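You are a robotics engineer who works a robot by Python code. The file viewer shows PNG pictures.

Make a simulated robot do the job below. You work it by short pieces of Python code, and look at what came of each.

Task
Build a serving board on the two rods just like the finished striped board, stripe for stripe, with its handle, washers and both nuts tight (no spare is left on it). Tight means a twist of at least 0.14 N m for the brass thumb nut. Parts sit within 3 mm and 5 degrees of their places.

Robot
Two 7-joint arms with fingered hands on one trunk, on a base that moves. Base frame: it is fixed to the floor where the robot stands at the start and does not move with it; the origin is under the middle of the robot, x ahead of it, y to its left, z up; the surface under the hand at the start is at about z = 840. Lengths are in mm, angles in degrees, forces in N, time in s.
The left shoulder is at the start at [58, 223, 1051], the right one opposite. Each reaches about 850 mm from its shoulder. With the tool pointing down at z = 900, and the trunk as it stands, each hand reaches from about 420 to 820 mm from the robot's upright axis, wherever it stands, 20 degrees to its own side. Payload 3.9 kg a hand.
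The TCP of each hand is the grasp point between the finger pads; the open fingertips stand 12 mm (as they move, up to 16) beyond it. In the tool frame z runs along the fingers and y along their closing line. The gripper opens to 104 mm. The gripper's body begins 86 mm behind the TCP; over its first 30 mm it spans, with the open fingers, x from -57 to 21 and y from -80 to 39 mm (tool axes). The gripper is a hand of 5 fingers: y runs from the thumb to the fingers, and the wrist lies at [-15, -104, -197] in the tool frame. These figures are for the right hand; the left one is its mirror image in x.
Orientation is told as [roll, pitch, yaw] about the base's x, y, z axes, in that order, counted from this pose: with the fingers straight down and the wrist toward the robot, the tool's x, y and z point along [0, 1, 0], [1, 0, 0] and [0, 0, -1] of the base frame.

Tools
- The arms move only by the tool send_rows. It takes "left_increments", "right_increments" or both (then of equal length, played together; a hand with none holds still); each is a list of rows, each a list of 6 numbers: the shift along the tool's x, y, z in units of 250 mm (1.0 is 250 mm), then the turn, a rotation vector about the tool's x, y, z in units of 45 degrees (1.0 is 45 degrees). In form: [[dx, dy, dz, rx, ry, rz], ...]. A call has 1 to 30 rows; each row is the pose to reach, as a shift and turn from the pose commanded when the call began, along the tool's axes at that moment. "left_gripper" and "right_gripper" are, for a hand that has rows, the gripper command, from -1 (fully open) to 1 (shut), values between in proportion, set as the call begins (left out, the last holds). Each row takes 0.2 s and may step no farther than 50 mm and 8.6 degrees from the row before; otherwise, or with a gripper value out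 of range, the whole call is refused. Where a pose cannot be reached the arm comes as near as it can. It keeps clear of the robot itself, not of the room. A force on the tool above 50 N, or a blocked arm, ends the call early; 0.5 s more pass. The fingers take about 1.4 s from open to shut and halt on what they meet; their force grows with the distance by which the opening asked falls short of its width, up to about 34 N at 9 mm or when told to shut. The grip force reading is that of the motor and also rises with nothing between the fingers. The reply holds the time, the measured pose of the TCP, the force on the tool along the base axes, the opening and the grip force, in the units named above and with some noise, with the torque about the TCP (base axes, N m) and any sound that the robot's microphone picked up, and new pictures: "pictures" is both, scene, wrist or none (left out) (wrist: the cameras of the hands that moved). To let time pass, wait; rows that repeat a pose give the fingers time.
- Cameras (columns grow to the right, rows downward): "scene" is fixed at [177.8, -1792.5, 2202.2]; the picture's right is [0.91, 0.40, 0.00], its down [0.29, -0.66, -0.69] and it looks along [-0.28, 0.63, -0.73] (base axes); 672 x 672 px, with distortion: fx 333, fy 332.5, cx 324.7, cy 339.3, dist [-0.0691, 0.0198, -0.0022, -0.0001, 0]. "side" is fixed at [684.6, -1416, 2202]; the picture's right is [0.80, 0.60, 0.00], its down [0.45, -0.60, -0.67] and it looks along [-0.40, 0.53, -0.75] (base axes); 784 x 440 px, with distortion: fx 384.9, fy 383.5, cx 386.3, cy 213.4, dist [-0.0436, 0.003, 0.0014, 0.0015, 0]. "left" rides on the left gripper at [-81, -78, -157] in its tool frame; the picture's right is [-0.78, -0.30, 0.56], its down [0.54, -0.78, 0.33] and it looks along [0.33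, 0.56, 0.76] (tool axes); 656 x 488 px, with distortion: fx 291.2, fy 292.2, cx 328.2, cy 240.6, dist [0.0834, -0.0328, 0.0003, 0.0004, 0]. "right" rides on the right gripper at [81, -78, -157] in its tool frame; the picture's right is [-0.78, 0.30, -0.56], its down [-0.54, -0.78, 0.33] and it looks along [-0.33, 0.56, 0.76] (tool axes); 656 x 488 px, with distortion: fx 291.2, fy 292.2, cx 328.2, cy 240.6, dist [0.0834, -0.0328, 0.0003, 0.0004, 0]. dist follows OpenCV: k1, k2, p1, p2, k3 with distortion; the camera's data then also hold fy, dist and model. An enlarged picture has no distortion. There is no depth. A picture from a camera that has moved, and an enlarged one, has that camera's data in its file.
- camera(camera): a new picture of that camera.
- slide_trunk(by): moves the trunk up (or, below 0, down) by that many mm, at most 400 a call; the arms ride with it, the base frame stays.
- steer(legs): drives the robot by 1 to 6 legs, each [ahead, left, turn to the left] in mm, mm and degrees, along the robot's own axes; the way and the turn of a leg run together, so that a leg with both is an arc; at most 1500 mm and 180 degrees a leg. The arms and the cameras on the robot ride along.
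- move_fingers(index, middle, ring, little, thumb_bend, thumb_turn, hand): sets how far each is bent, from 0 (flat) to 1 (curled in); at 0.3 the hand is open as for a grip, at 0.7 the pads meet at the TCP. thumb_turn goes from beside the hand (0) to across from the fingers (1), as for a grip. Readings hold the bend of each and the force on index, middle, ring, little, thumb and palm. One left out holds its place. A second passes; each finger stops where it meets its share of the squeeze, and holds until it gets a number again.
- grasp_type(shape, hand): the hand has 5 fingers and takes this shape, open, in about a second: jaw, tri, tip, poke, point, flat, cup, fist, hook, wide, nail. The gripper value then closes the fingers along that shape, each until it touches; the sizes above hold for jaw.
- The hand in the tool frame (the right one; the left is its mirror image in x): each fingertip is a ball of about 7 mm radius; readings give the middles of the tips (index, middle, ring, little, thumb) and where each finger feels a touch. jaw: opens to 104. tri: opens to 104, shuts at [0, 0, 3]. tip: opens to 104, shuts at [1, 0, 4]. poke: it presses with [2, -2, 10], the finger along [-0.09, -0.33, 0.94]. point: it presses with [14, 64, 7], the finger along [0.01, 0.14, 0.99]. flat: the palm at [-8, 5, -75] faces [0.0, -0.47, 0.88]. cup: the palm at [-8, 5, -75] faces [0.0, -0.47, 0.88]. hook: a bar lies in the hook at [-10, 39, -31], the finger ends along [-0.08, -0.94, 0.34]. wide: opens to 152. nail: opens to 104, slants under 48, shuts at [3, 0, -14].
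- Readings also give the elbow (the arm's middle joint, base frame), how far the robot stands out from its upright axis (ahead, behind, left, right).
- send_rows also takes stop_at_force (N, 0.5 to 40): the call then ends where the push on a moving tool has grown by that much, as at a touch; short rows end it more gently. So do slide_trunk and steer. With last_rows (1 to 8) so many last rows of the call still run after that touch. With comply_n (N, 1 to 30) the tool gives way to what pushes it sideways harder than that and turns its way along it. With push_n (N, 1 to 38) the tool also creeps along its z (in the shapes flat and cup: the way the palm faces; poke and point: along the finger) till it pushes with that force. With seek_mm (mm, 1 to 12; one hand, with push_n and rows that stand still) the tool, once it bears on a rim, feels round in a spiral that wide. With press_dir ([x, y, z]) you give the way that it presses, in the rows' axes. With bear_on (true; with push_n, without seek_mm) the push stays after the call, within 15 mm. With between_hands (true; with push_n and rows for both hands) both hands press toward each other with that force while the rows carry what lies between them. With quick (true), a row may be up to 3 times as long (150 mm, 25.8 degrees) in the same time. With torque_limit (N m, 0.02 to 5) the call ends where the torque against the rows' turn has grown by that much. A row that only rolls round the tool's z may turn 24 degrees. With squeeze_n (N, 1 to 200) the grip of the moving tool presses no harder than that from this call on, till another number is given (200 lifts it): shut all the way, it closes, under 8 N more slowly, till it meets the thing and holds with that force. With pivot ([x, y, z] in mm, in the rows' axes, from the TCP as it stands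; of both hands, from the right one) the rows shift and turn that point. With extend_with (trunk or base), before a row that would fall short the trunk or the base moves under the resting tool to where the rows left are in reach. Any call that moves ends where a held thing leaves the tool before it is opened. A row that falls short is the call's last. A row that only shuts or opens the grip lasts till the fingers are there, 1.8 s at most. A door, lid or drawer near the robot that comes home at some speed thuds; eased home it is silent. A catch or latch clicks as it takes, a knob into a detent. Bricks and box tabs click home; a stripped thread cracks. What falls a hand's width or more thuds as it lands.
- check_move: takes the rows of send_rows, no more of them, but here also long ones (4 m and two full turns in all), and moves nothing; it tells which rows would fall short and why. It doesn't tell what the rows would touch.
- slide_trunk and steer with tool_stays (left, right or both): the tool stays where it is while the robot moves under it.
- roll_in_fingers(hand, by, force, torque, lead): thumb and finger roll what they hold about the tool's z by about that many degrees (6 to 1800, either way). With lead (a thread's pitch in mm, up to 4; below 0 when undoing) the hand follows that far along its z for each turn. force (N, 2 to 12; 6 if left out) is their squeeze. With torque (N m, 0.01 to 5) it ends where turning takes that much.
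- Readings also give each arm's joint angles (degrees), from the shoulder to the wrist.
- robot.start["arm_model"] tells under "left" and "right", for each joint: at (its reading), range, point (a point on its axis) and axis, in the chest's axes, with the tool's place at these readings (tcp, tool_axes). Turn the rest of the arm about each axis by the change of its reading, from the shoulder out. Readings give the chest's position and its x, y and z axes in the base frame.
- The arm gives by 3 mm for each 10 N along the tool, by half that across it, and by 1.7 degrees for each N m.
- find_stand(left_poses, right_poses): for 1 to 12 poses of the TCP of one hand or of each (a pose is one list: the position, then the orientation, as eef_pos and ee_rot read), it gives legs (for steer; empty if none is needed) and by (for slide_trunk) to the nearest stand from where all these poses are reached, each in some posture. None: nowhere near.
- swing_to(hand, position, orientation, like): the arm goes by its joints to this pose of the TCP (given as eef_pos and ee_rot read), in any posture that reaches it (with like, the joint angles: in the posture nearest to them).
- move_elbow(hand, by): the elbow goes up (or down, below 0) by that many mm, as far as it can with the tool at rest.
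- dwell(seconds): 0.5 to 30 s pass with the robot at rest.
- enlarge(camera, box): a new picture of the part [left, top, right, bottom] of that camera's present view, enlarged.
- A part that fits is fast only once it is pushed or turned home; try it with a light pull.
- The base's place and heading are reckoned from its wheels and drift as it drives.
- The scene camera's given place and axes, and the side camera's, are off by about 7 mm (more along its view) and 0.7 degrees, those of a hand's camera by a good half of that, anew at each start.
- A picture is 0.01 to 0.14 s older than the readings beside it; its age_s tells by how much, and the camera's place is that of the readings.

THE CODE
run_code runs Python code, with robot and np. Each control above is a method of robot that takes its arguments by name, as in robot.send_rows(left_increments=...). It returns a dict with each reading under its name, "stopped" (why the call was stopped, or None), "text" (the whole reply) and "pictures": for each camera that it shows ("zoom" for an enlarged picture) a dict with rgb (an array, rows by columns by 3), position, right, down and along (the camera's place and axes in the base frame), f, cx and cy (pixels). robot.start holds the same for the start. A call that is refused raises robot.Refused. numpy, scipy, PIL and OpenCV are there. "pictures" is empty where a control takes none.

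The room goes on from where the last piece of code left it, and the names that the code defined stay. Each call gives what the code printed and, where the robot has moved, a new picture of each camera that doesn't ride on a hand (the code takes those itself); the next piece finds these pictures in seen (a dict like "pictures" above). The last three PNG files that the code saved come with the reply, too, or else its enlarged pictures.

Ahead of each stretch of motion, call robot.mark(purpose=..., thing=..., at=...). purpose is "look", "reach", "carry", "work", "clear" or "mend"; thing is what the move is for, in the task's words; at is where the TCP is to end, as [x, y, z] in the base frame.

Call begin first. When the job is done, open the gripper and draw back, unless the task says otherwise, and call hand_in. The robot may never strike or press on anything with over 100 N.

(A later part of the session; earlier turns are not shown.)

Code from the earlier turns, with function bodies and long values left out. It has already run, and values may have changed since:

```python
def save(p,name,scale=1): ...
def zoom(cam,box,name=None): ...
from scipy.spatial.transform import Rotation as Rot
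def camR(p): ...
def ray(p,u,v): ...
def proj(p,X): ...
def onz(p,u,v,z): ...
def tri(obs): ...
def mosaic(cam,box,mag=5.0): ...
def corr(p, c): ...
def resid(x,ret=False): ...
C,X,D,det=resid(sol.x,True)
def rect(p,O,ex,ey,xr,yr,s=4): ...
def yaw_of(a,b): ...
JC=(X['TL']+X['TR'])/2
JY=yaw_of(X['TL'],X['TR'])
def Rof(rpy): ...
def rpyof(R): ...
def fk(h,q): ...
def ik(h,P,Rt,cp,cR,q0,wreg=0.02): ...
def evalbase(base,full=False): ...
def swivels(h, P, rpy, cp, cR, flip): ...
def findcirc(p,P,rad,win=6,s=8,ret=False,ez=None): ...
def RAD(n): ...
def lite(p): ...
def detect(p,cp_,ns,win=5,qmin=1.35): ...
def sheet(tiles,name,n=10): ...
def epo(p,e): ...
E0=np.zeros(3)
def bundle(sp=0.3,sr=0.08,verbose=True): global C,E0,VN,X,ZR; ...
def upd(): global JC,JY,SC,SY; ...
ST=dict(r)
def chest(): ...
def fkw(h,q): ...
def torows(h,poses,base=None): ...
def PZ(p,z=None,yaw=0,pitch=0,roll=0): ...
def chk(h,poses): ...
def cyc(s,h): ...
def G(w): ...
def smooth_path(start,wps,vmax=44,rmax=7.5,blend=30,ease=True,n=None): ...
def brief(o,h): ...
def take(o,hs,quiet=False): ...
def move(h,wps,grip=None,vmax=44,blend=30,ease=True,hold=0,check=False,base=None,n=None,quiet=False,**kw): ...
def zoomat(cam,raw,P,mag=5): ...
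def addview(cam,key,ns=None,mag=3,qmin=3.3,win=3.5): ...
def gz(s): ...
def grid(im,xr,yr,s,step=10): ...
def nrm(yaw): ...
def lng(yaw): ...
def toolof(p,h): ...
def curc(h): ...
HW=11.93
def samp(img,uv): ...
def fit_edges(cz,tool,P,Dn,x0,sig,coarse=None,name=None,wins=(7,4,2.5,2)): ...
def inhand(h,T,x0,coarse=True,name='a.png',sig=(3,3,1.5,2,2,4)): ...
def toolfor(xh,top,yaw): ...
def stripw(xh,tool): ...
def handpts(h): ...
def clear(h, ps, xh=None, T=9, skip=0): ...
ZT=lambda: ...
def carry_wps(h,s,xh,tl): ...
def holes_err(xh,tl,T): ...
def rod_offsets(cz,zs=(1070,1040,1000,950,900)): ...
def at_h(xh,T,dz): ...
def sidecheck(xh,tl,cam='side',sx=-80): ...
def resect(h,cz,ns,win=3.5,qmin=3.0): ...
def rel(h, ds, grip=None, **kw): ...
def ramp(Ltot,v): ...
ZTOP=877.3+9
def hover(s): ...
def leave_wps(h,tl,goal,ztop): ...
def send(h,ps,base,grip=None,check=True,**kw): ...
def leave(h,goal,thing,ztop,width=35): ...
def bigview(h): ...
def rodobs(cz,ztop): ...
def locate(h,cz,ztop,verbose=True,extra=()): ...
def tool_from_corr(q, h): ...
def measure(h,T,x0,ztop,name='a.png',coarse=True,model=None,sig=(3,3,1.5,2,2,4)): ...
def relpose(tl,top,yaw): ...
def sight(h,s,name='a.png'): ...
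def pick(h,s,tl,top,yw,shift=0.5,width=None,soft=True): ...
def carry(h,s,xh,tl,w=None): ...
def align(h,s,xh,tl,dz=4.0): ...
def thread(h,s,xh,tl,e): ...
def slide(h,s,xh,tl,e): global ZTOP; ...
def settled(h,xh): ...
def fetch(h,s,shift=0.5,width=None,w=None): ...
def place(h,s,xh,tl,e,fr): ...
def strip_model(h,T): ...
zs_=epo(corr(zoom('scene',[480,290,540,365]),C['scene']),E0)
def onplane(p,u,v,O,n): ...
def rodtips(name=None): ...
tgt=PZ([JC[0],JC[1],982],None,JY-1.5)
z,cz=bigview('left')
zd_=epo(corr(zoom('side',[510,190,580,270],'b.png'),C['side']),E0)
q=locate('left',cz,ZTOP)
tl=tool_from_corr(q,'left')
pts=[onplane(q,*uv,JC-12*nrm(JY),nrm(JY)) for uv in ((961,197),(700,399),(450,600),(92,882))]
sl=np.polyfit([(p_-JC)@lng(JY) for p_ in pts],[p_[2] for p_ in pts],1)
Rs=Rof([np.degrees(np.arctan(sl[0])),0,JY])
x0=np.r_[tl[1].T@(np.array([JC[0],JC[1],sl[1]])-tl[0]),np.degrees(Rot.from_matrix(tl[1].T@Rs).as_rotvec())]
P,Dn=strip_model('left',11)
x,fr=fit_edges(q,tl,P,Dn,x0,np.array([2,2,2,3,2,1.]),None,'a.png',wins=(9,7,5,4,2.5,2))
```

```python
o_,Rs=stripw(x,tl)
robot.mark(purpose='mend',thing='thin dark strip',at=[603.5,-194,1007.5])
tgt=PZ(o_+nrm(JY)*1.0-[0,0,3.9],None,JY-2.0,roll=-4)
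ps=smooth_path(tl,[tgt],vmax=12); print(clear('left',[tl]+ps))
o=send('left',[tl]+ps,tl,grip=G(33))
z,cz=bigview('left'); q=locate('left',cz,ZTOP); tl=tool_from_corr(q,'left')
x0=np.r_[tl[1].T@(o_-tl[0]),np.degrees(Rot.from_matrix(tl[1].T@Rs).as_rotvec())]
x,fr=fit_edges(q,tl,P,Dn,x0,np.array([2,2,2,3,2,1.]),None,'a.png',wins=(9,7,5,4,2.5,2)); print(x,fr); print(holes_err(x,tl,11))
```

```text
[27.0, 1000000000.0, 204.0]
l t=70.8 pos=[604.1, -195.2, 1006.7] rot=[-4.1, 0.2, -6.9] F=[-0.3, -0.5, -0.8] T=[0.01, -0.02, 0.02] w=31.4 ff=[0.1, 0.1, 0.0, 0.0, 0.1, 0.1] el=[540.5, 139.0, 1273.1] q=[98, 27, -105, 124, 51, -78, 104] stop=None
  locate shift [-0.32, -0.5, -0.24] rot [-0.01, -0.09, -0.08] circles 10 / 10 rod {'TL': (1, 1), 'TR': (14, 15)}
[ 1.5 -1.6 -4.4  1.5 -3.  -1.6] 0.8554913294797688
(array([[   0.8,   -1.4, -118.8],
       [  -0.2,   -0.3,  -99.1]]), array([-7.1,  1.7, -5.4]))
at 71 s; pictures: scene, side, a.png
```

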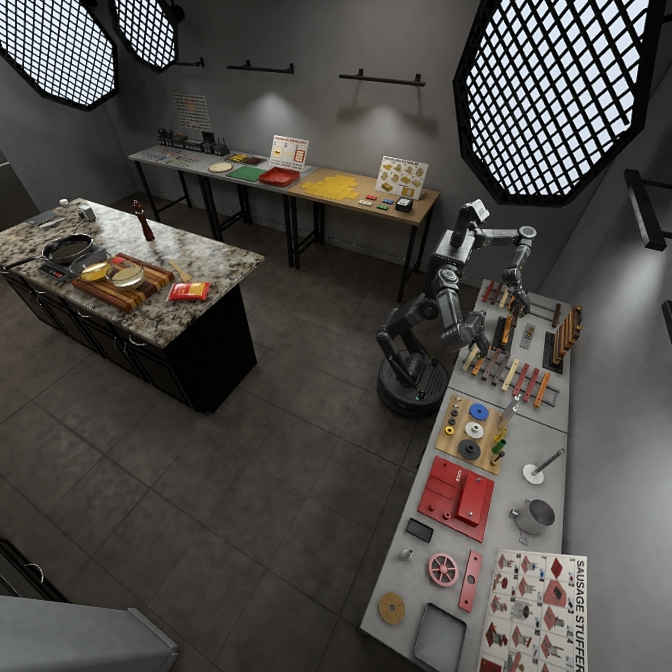

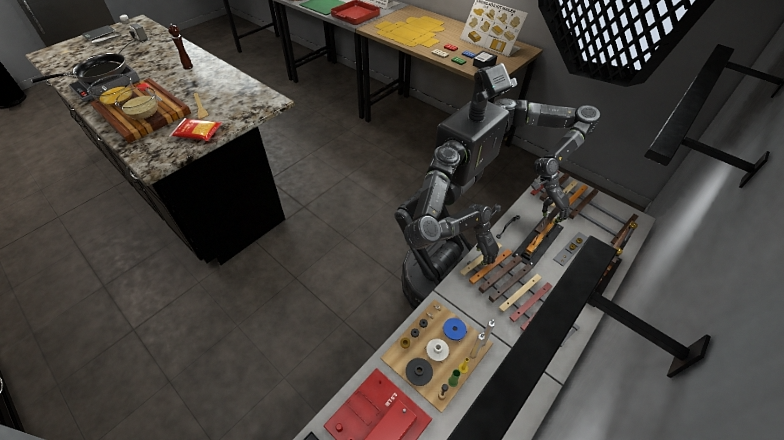

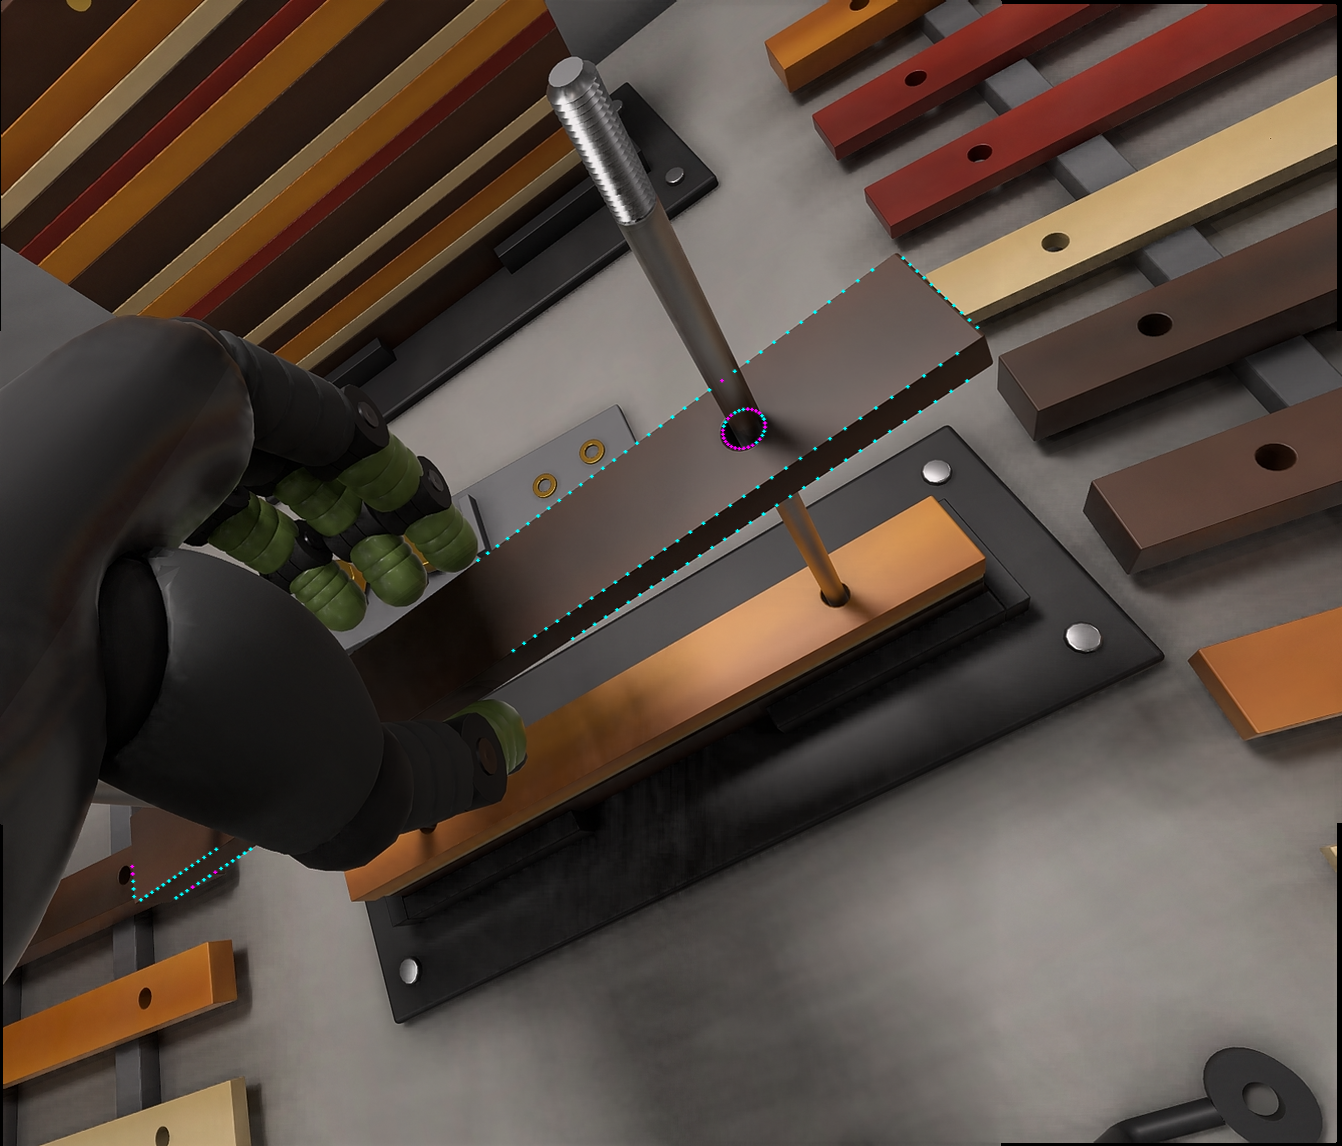

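```python
o=take(robot.send_rows(left_increments=[[0]*6]*3,left_gripper=1,squeeze_n=18),['left'])
x,tl,q,fr=measure('left',11,x,ZTOP,coarse=False,sig=(2,2,2,3,3,2)); e,rp_=holes_err(x,tl,11); print(e,rp_)
dz=e[:,2].mean()
o=send('left',smooth_path(tl,[at_h(x,11,dz)],n=4),tl,stop_at_force=5)
xh,tl,q,fr=measure('left',11,x,ZTOP,coarse=False,sig=(2,2,2,3,3,2)); e,rp_=holes_err(xh,tl,11); print(e,rp_)
```

```text
l t=72.5 pos=[601.9, -193.3, 1007.6] rot=[-4.1, 0.2, -7.0] F=[0.1, 0.7, -0.4] T=[0.0, 0.02, -0.04] w=19.6 ff=[8.5, 4.5, 2.8, 0.0, 16.0, 0.1] el=[540.5, 139.0, 1273.1] q=[98, 27, -105, 124, 51, -78, 104] stop=None
  locate shift [0.3, -1.04, -0.76] rot [0.03, -0.04, 0.05] circles 10 / 10 rod {'TL': (3, 4), 'TR': (14, 15)}
  inhand [1.47, -1.06, -4.87, 1.29, -2.62, -1.83] inliers 0.84
[[   0.6   -1.2 -118.2]
 [  -0.1   -0.3  -99.5]] [-6.7  1.6 -5.3]
l t=73.6 pos=[601.9, -193.8, 1007.9] rot=[2.7, -0.9, -6.8] F=[-1.0, -1.0, 1.0] T=[-0.03, 0.02, -0.03] w=18.7 ff=[8.6, 4.2, 2.5, 0.0, 15.8, 0.0] el=[548.6, 115.4, 1285.5] q=[99, 22, -106, 122, 52, -84, 103] stop=None
  locate shift [0.25, 0.93, -0.0] rot [0.03, 0.03, -0.0] circles 9 / 9 rod {'TL': (5, 6), 'TR': (15, 16)}
  inhand [1.01, -2.68, -7.9, 1.37, -3.51, -1.14] inliers 0.16
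[[  -0.3   -0.3 -106.7]
 [  -2.4   -0.4 -103.9]] [-1.   0.4 -5.6]
at 74 s; pictures: scene, side, a.png
```

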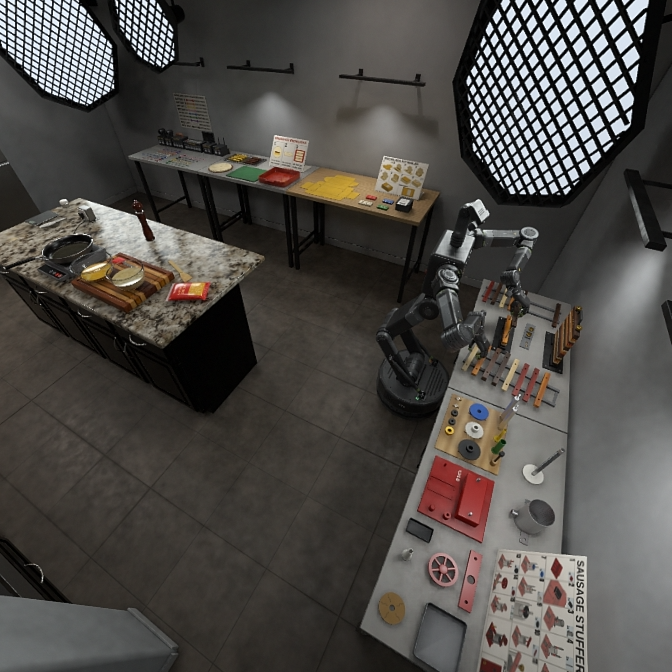

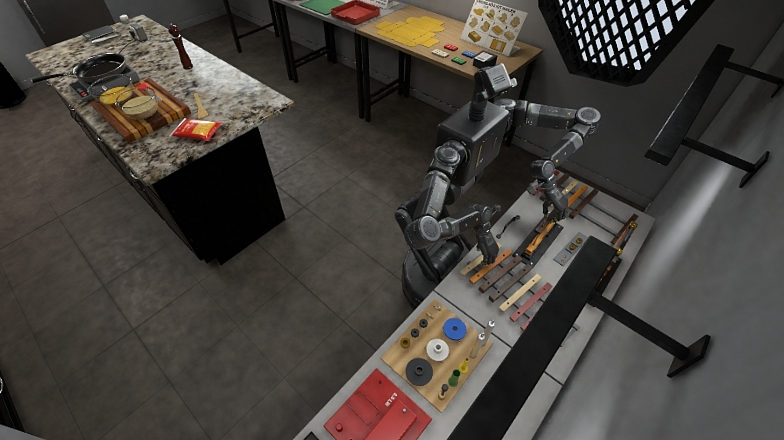

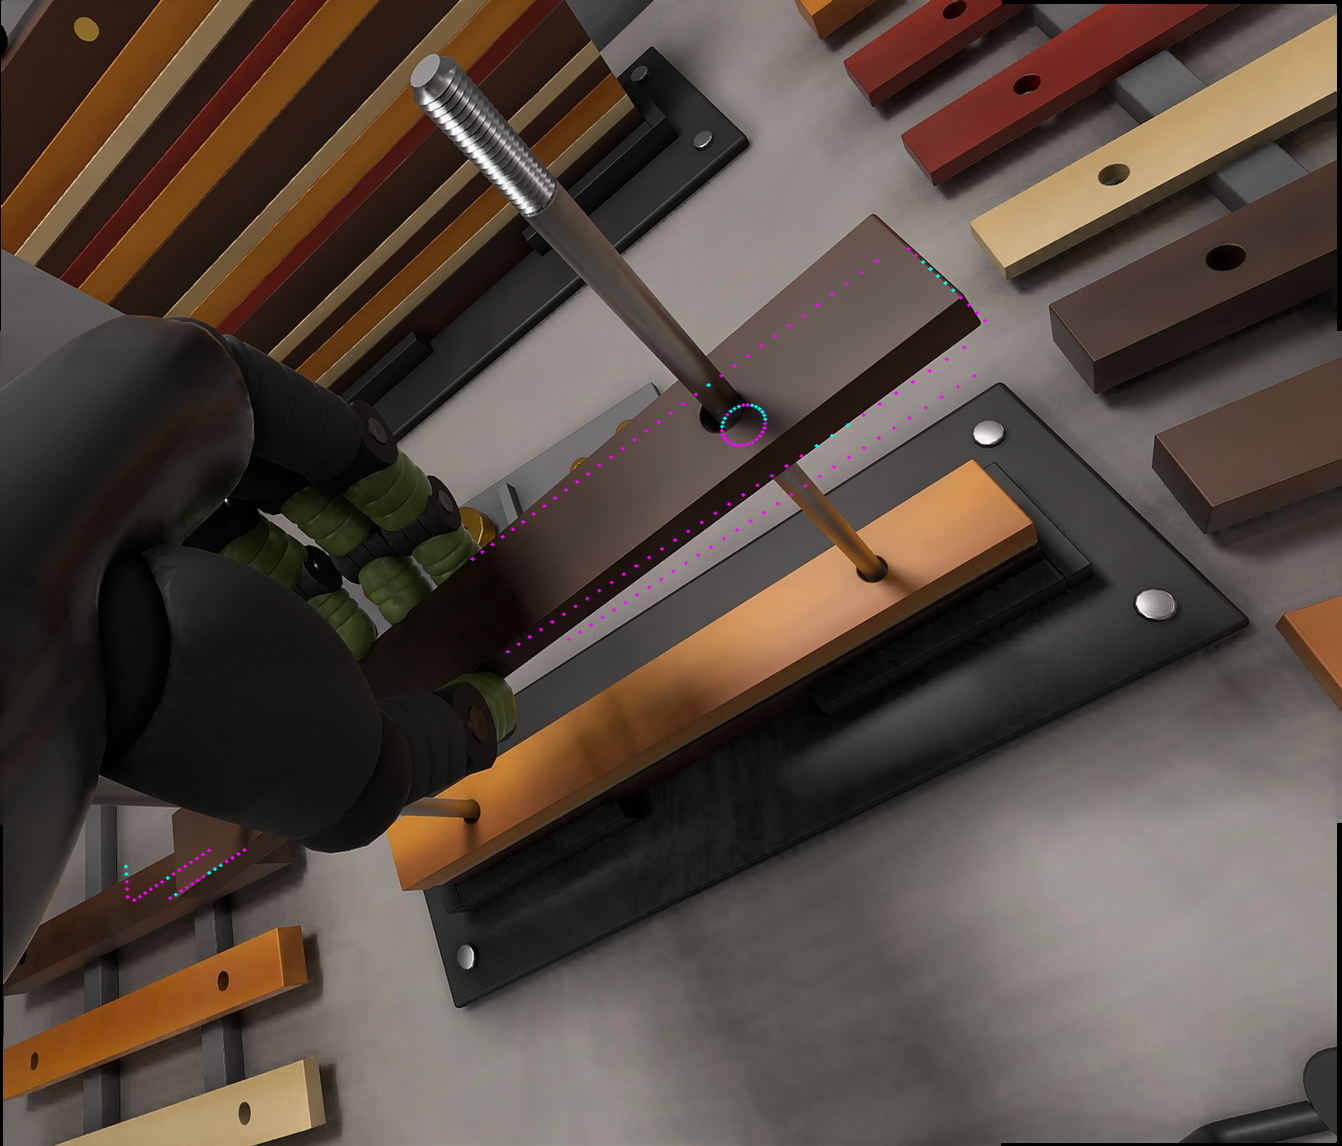

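```python
def fit_world(h,T,o_,Rs,name='a.png',sig=(2,2,2,3,3,1.),model=None,rolls=(0,)):
    z,cz=bigview(h); q=locate(h,cz,ZTOP); tl=tool_from_corr(q,h); P,Dn=model or strip_model(h,T); best=None
    for dr in rolls:
        R2=Rot.from_rotvec(nrm(JY)*np.radians(dr[0] if hasattr(dr,'__len__') else dr)).as_matrix()@Rs; o2=o_+[0,0,dr[1] if hasattr(dr,'__len__') else 0]
        x0=np.r_[tl[1].T@(o2-tl[0]),np.degrees(Rot.from_matrix(tl[1].T@R2).as_rotvec())]
        x,fr=fit_edges(q,tl,P,Dn,x0,np.array(sig),None,None,wins=(9,7,5,4,2.5,2))
        if best is None or fr>best[1]: best=(x,fr)
    x,fr=fit_edges(q,tl,P,Dn,best[0],np.array(sig),None,name,wins=(2.5,2))
    e,rp_=holes_err(x,tl,T); print('  inhand',x.round(1).tolist(),round(fr,2),'holes',e.round(1).tolist(),rp_.round(1).tolist()); return x,tl,e,fr
x,tl,e,fr=fit_world('left',11,o_,Rs,rolls=(0,1.5,-1.5))
o_,Rs=stripw(x,tl)
xg=np.array([45,-1.3,-4.5,0,0,-2.3])   # strip origin in the tool frame for a grip 45 mm toward the high end
Rt=Rof([rpyof(Rs)[0]+1,0,JY-2.3]); tgt=(o_+Rs@[-45,0,0]-Rt@[0,-1.3,-4.5],Rt)
ps=smooth_path(tl,[tgt],vmax=14); print(tgt[0],clear('left',[tl]+ps))
```

```text
locate shift [0.25, 0.94, 0.01] rot [0.03, 0.03, -0.0] circles 9 / 9 rod {'TL': (5, 6), 'TR': (15, 16)}
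  inhand [1.6, -0.8, -4.2, 2.5, -9.3, -1.6] 0.87 holes [[0.7, -1.2, -118.2], [0.2, -0.3, -99.4]] [-6.8, 1.6, -5.3]
[ 600.2 -238.9 1012.5] [23.0, 1000000000.0, 203.0]
at 74 s; pictures: a.png
```

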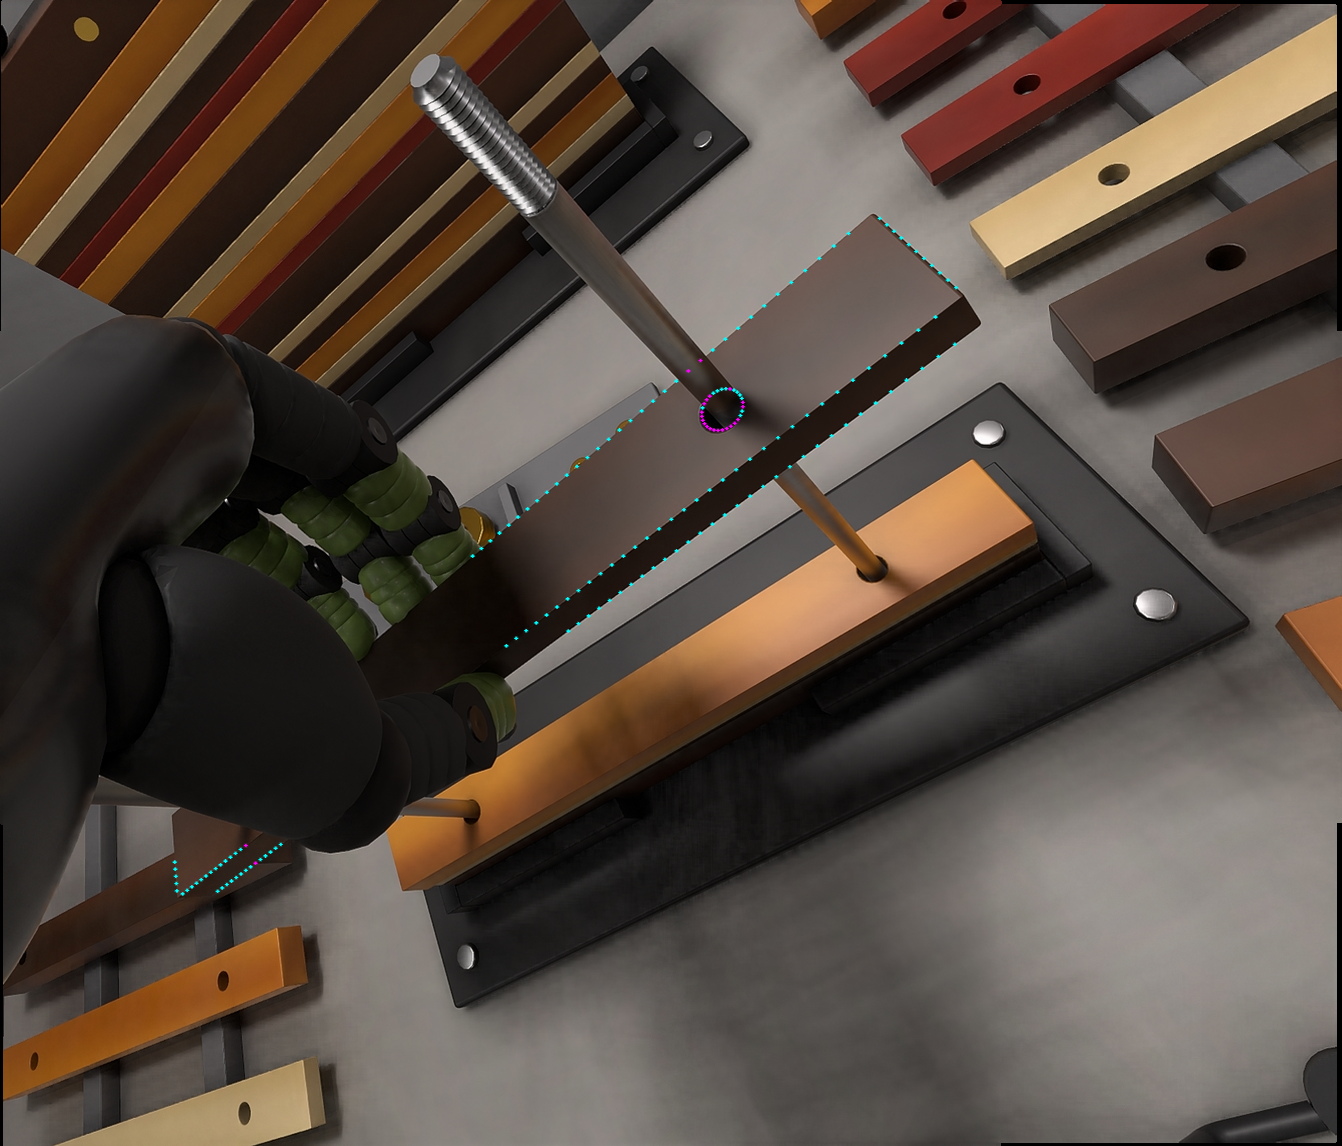

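```python
robot.mark(purpose='mend',thing='thin dark strip',at=tgt[0].round(1).tolist())
o=send('left',[tl]+ps,tl,grip=G(33))
x,tl,e,fr=fit_world('left',11,o_,Rs,name=None); assert fr>0.5 and abs(x[2]+4.5)<3.5
o_,Rs=stripw(x,tl); tgt=(o_+Rs@[-45,0,0]-Rt@[0,-1.3,-4.5],Rt)
o=send('left',[tgt]*3,tl,grip=1,squeeze_n=22)
x,tl,e,fr=fit_world('left',11,o_,Rs,name=None); assert fr>0.5
goal=at_h(x,11,e[0,2]-1)
o=send('left',smooth_path(tl,[goal],n=7,ease=False),tl,stop_at_force=18); print(o['text'][-300:])
oo,RR=stripw(x,goal)
x2,tl,e,fr=fit_world('left',11,oo,RR,rolls=[(0,0),(-2,3),(-4,5.5),(-6.8,10)])
```

```text
l t=76.2 pos=[599.8, -236.4, 1011.0] rot=[-5.6, -0.2, -7.0] F=[-0.6, -0.3, 1.4] T=[0.0, -0.01, -0.01] w=33.8 ff=[0.0, 0.1, 0.1, 0.0, 0.0, 0.0] el=[548.9, 99.3, 1276.9] q=[97, 20, -104, 120, 51, -80, 107] stop=None
  locate shift [1.14, -0.33, -1.18] rot [0.05, 0.1, 0.02] circles 12 / 12 rod {'TL': (6, 7), 'TR': (14, 15)}
  inhand [45.1, -2.4, -3.7, 1.7, -1.7, -1.6] 0.82 holes [[1.4, -1.3, -119.8], [0.0, -0.2, -99.3]] [-7.4, 1.6, -5.6]
l t=77.2 pos=[599.3, -236.9, 1012.3] rot=[-5.8, 0.3, -7.0] F=[0.6, -0.1, 0.0] T=[0.02, 0.0, -0.06] w=20.4 ff=[5.2, 2.2, 2.7, 0.0, 9.8, 0.1] el=[551.9, 100.8, 1277.8] q=[97, 20, -103, 120, 52, -79, 107] stop=None
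  locate shift [0.88, -0.07, -0.15] rot [-0.04, 0.13, 0.05] circles 11 / 11 rod {'TL': (9, 10), 'TR': (15, 15)}
  inhand [46.0, -3.0, -2.0, 0.5, -1.4, -1.5] 0.76 holes [[1.5, -0.9, -120.0], [-0.4, 0.2, -99.9]] [-7.2, 1.0, -5.7]
l t=79.0 pos=[601.5, -238.6, 1011.1] rot=[-1.0, -1.0, -7.0] F=[-0.1, 0.7, 1.0] T=[-0.05, 0.04, -0.05] w=17.9 ff=[11.3, 5.6, 3.3, 0.1, 20.9, 0.0] el=[555.1, 79.9, 1280.7] q=[98, 16, -104, 118, 52, -83, 106] stop=stopped in row 7 (left hand): the force on the tool changed by as much as was asked; the commanded pose now lies on the row's line, as far along as the tool got
, 587.0]
chest position: [173.1, -184.1, 1243.9]
chest axes: [[0.9962, -0.0869, -0.0059], [0.0869, 0.9962, 0.0011], [0.0058, -0.0016, 1.0]]
stopped in row 7 (left hand): the force on the tool changed by as much as was asked; the commanded pose now lies on the row's line, as far along as the tool got
  locate shift [-1.88, 0.09, -1.03] rot [0.29, -0.0, -0.19] circles 7 / 11 rod {'TL': (6, 10), 'TR': (15, 15)}
  inhand [44.7, -3.6, -1.9, 1.3, -5.1, -2.3] 0.73 holes [[1.3, -1.6, -117.5], [1.2, -0.8, -99.9]] [-6.3, 0.1, -4.9]
at 79 s; pictures: scene, side, a.png
```

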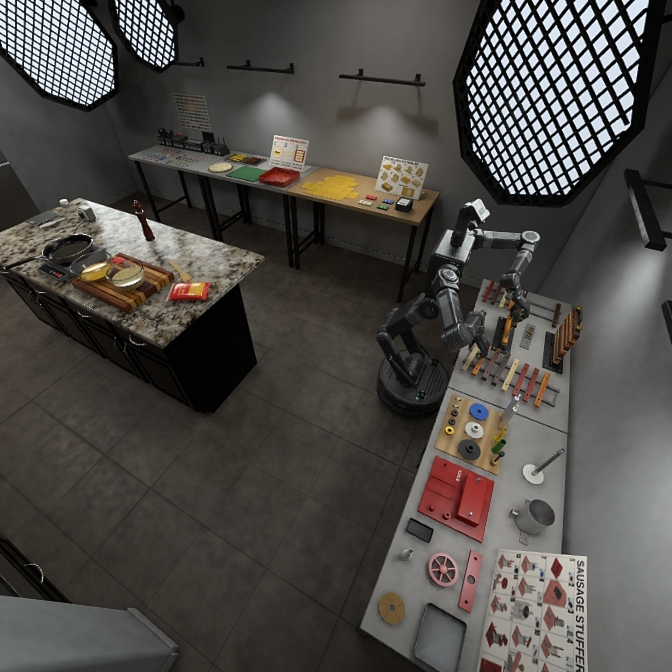

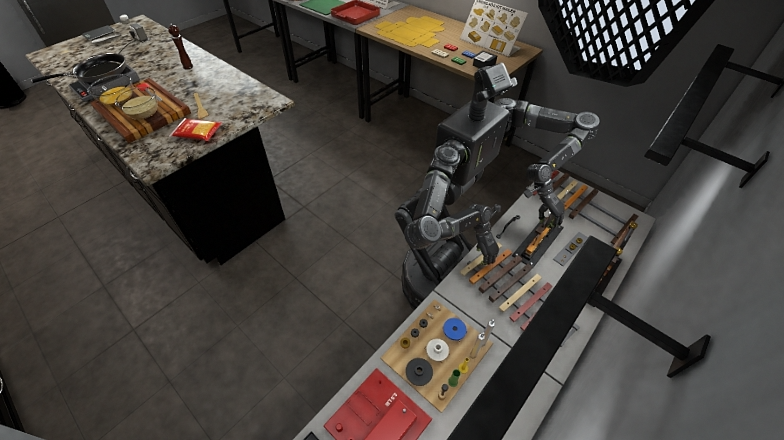

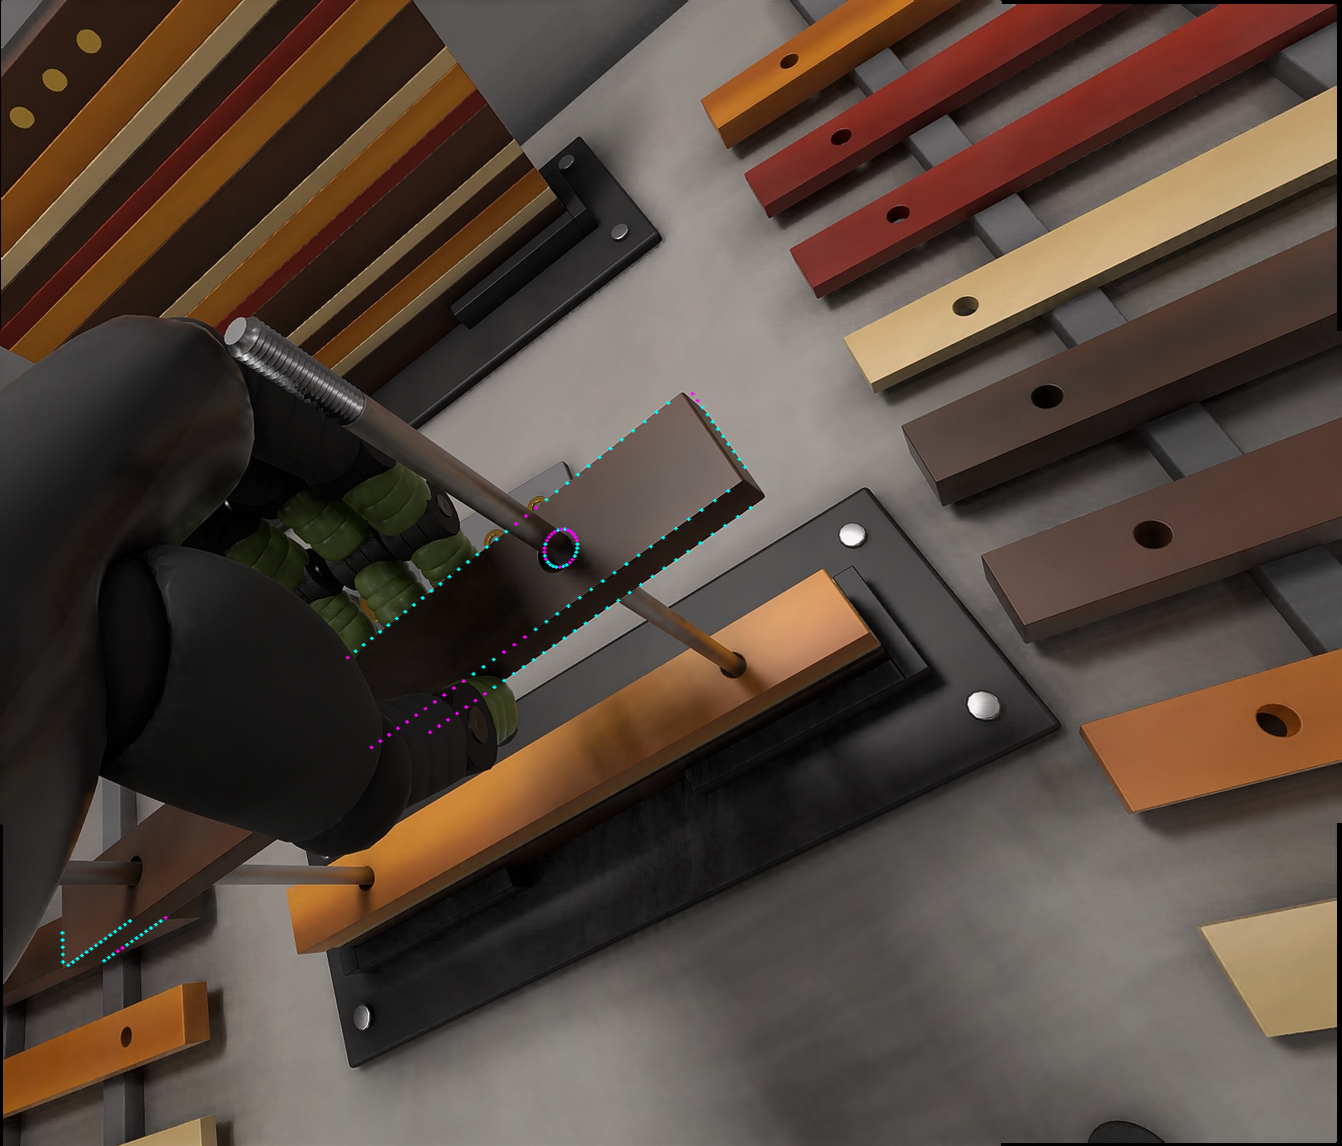

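```python
robot.mark(purpose='mend',thing='thin dark strip',at=[600.5,-238.6,1015.5])
o=rel('left',[[-0.3*i/3,0,1.5*i] for i in (1,2,3,3)])
o_,Rs=stripw(x2,tl)
x2,tl,e,fr=fit_world('left',11,o_,Rs,rolls=[(0,0),(0,4),(2,3),(4,5.5),(6.5,9)]); rodtips()
```

```text
l t=80.0 pos=[601.1, -240.0, 1013.2] rot=[-1.0, -0.9, -7.0] F=[-0.9, 1.2, -2.5] T=[-0.04, -0.04, -0.08] w=17.8 ff=[11.0, 5.5, 3.3, 0.0, 19.9, 0.0] el=[554.3, 81.0, 1281.3] q=[98, 17, -104, 118, 53, -83, 106] stop=None
  locate shift [-0.67, 1.78, -0.39] rot [0.34, 0.05, -0.12] circles 8 / 12 rod {'TL': (9, 9), 'TR': (15, 16)}
  inhand [46.5, -3.4, -0.8, 1.0, -5.4, -2.1] 0.77 holes [[1.2, -0.2, -117.1], [0.7, 0.6, -98.9]] [-6.5, -0.1, -5.1]
TL side [1.7 0.5 0. ] 3.5
TL scene [2.6 1.6 0. ] 3.6
TR side [2.3 0.2 0. ] 5.2
TR scene [3.1 1.2 0. ] 4.8
at 80 s; pictures: scene, side, a.png
```

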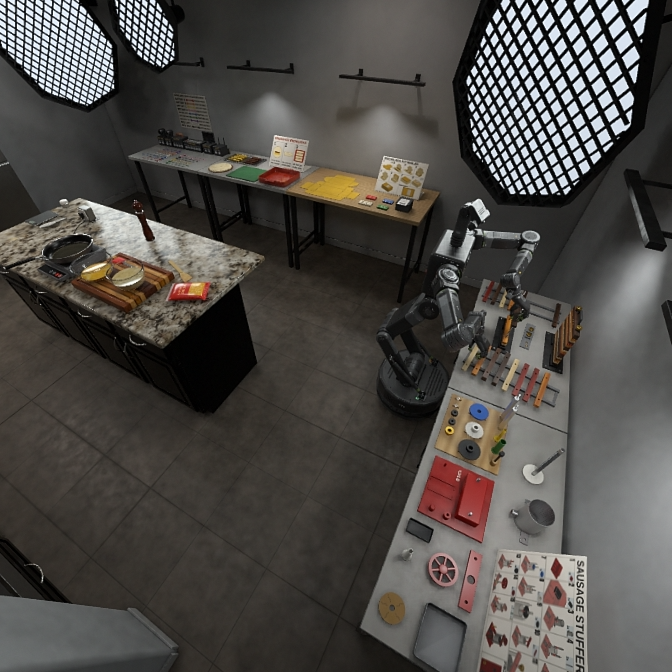

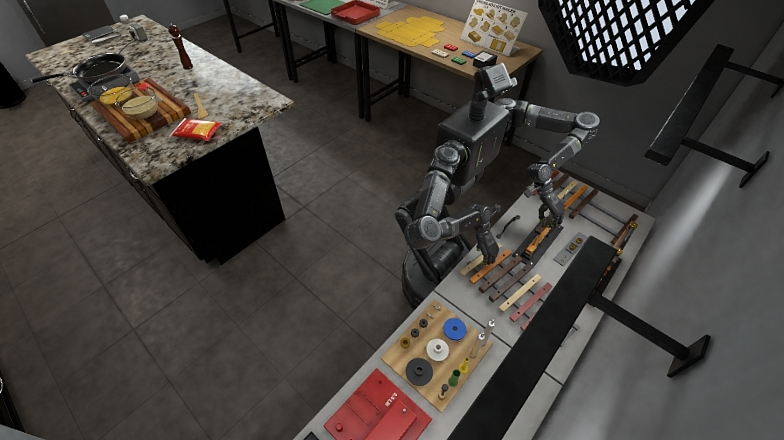

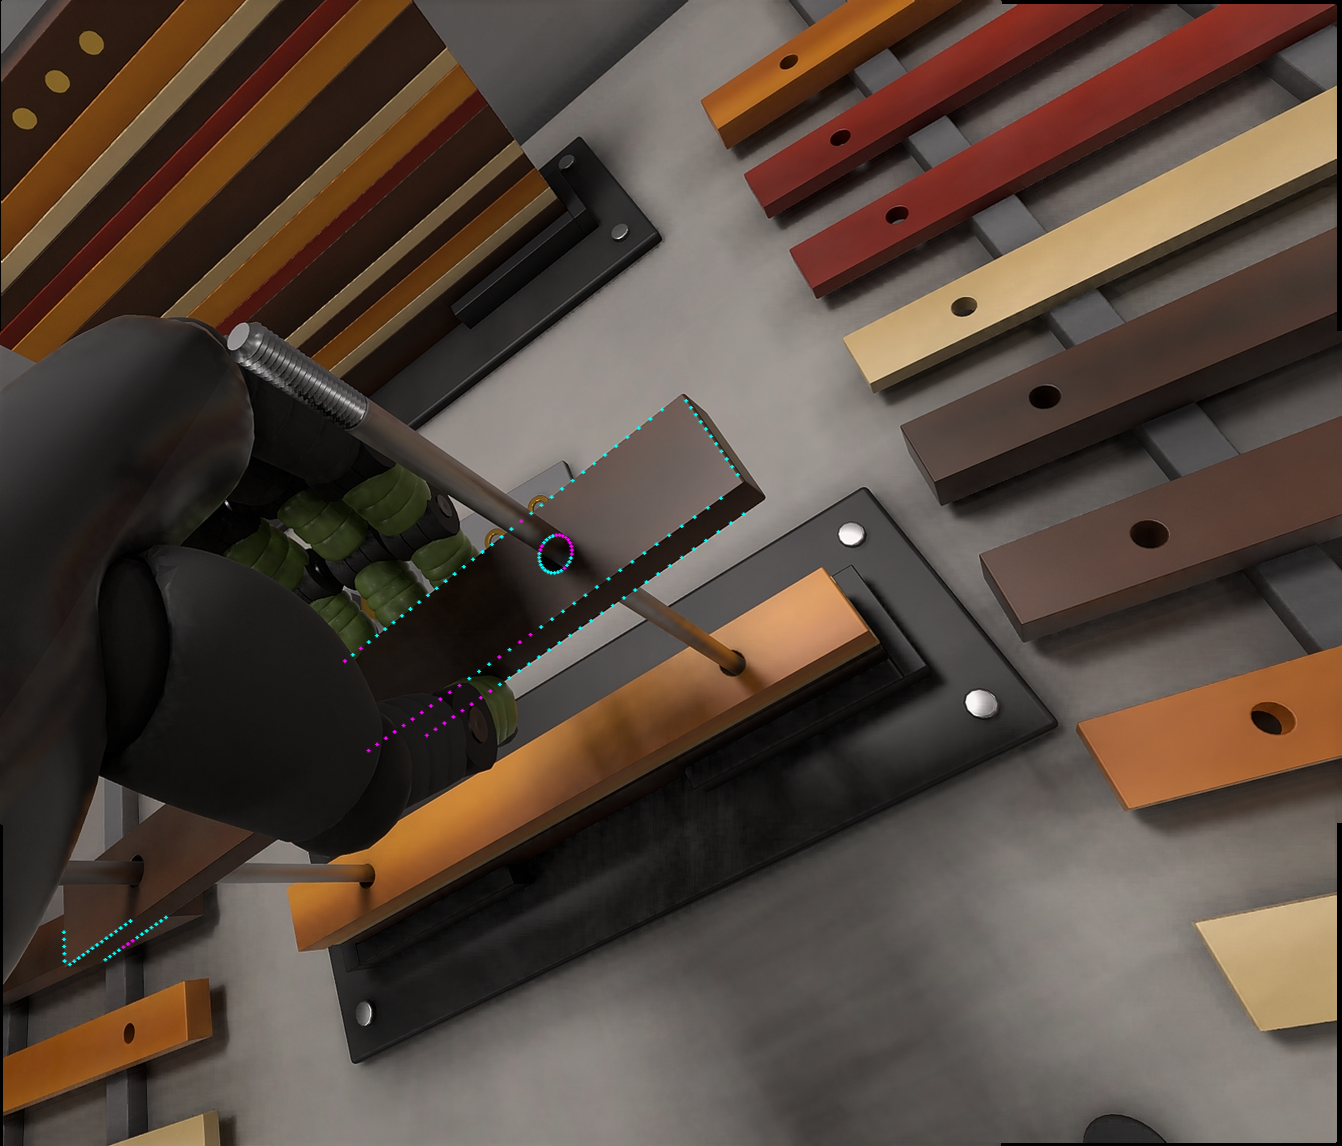

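```python
o=leave('left',hover('L1'),'thin dark strip',1014)
rodtips()
zd_=epo(corr(zoom('side',[510,190,580,270],'b.png'),C['side']),E0); zs_=epo(corr(zoom('scene',[480,290,540,365],'c.png'),C['scene']),E0)
def full_model(T):
    P=[];Dn=[]
    for x in np.arange(-117,118,4.):
        P+=[[x,-HW,0],[x,HW,0]];Dn+=[[1,0,0]]*2
    for y in np.arange(-10,10.1,2): P+=[[119.9,y,0],[-119.9,y,0],[-119.9,y,T]];Dn+=[[0,1,0]]*3
    return np.array(P,float),np.array(Dn,float)
Rs=Rof([-7,0,JY]); o_=np.array([JC[0],JC[1],1011.0]); P,Dn=full_model(11)
for p_ in (zd_,zs_):
    x,fr=fit_edges(p_,(o_,Rs),P,Dn,np.zeros(6),np.array([.5,1,2,2,2,.5]),None,'a.png',wins=(4,3,2)); print(x,fr)
```

```text
rows 13 clear [22.0, 1000000000.0, 204.0]
left hand would fall short: row 7, 8, 9, 10, 11, 12, 13, 14 (row 7: joint 4 at its end (1 is at the shoulder); short by 21.0 mm and 0.0 degrees; another posture of the arm reaches the last pose; with extend_with the robot looks for a place from which the rows are in reach)
left fingertips at the last pose, as now bent (base frame): [[548.0, 154.0, 904.0], [551.0, 172.0, 904.0], [554.0, 187.0, 907.0], [554.0, 203.0, 920.0], [517.0, 165.0, 906.0]]
Traceback (most recent call last):
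  File "code56", line 2, in <module>
    o=leave('left',hover('L1'),'thin dark strip',1014)
  File "code38", line 31, in leave
    return send(h,[tl]+ps,tl,grip=G(width))
  File "code38", line 23, in send
    if not t.startswith('every row'): print(t); raise Exception('out of reach')
                                                ^^^^^^^^^^^^^^^^^^^^^^^^^^^^^^^
Exception: out of reach
at 80 s; pictures: scene, side
```

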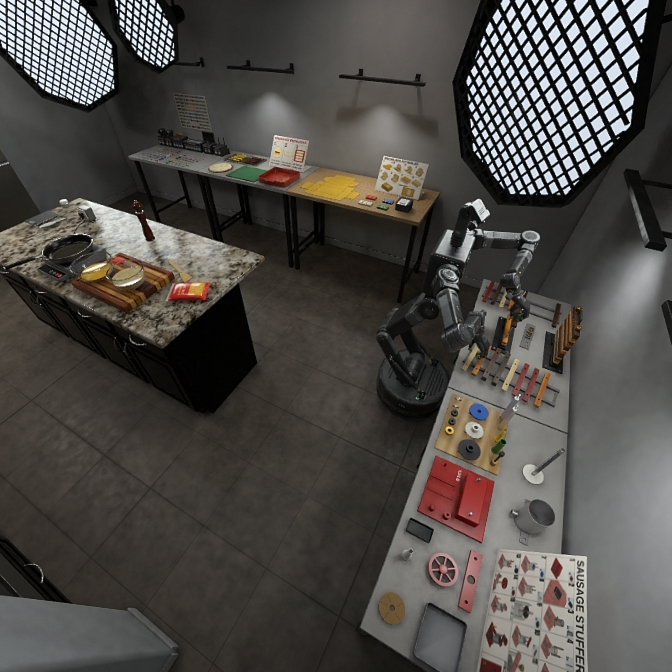

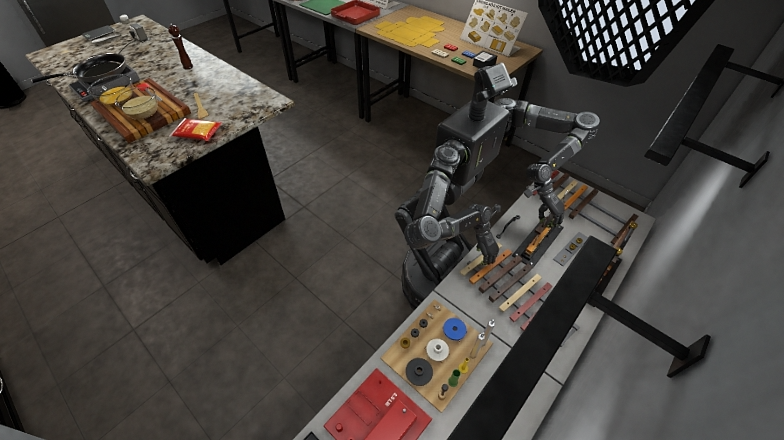

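```python
def leave_wps(h,tl,goal,ztop):
    sg=1 if h=='left' else -1; n,l=nrm(JY),lng(JY); z1=max(ztop+25,tl[0][2]+24)
    a=tl[0].copy(); a[2]=z1
    far=(goal[0]-JC)@n
    if z1>1055:
        a[2]=JC[2]+32; b=JC+l*sg*135+n*np.clip(far*.2,0,30); b[2]=a[2]
        c=JC+l*sg*235+n*np.clip(far*.6,25,150); c[2]=1020
        e=goal[0].copy(); e[2]+=25
        return [(a,Rof([0,0,JY])),(b,Rof([0,0,JY])),(c,goal[1]),(e,goal[1]),goal]
    b=JC-n*78; b[2]=z1+2
    c=JC-n*78+l*sg*(150 if far>-60 else 110); c[2]=915
    w=[(a,tl[1]),(b,Rof([0,0,JY])),(c,Rof([0,4 if h=='left' else 0,JY]))]
    if far>-60:
        d=JC+n*min(far-10,10)+l*sg*245; d[2]=912; w.append((d,goal[1]))
    elif h=='left':
        d=JC-n*72+l*sg*245; d[2]=912; w.append((d,Rof([0,4,JY])))
    if far>60:
        e=goal[0]-n*22; e[2]=max(915,goal[0][2]+8); w.append((e,goal[1]))
    return w+[goal]
o=leave('left',hover('L1'),'thin dark strip',1014)
rodtips()
zd_=epo(corr(zoom('side',[510,190,580,270],'b.png'),C['side']),E0); zs_=epo(corr(zoom('scene',[480,290,540,365],'c.png'),C['scene']),E0)
def full_model(T):
    P=[];Dn=[]
    for x in np.arange(-117,118,4.):
        P+=[[x,-HW,0],[x,HW,0]];Dn+=[[1,0,0]]*2
    for y in np.arange(-10,10.1,2): P+=[[119.9,y,0],[-119.9,y,0],[-119.9,y,T]];Dn+=[[0,1,0]]*3
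    return np.array(P,float),np.array(Dn,float)
Rs=Rof([-7,0,JY]); o_=np.array([JC[0],JC[1],1011.0]); P,Dn=full_model(11)
for p_ in (zd_,zs_):
    x,fr=fit_edges(p_,(o_,Rs),P,Dn,np.zeros(6),np.array([.5,1,2,2,2,.5]),None,'a.png',wins=(4,3,2)); print(x,fr)
```

```text
rows 14 clear [21.0, 1000000000.0, 204.0]
l t=85.1 pos=[533.3, 161.0, 907.7] rot=[-0.2, 0.0, -9.4] F=[0.2, -0.1, 1.0] T=[0.0, 0.02, -0.02] w=35.7 ff=[0.1, 0.0, 0.0, 0.1, 0.0, 0.0] el=[215.3, 363.1, 1230.3] q=[92, 100, -124, 132, 35, -39, 53] stop=None
TL side [-0.2 -0.3  0. ] 4.1
TL scene [0.  0.2 0. ] 4.2
TR side [ 0.3 -0.6  0. ] 8.9
TR scene [ 0.4 -0.4  0. ] 4.7
[-0.2  0.6 -1.5  5.2  0.4  0.4] 0.5827814569536424
[ 0.1  0.4 -1.4  2.2  0.4  0.4] 0.9403973509933775
at 85 s; pictures: scene, side, b.png, c.png, a.png
```

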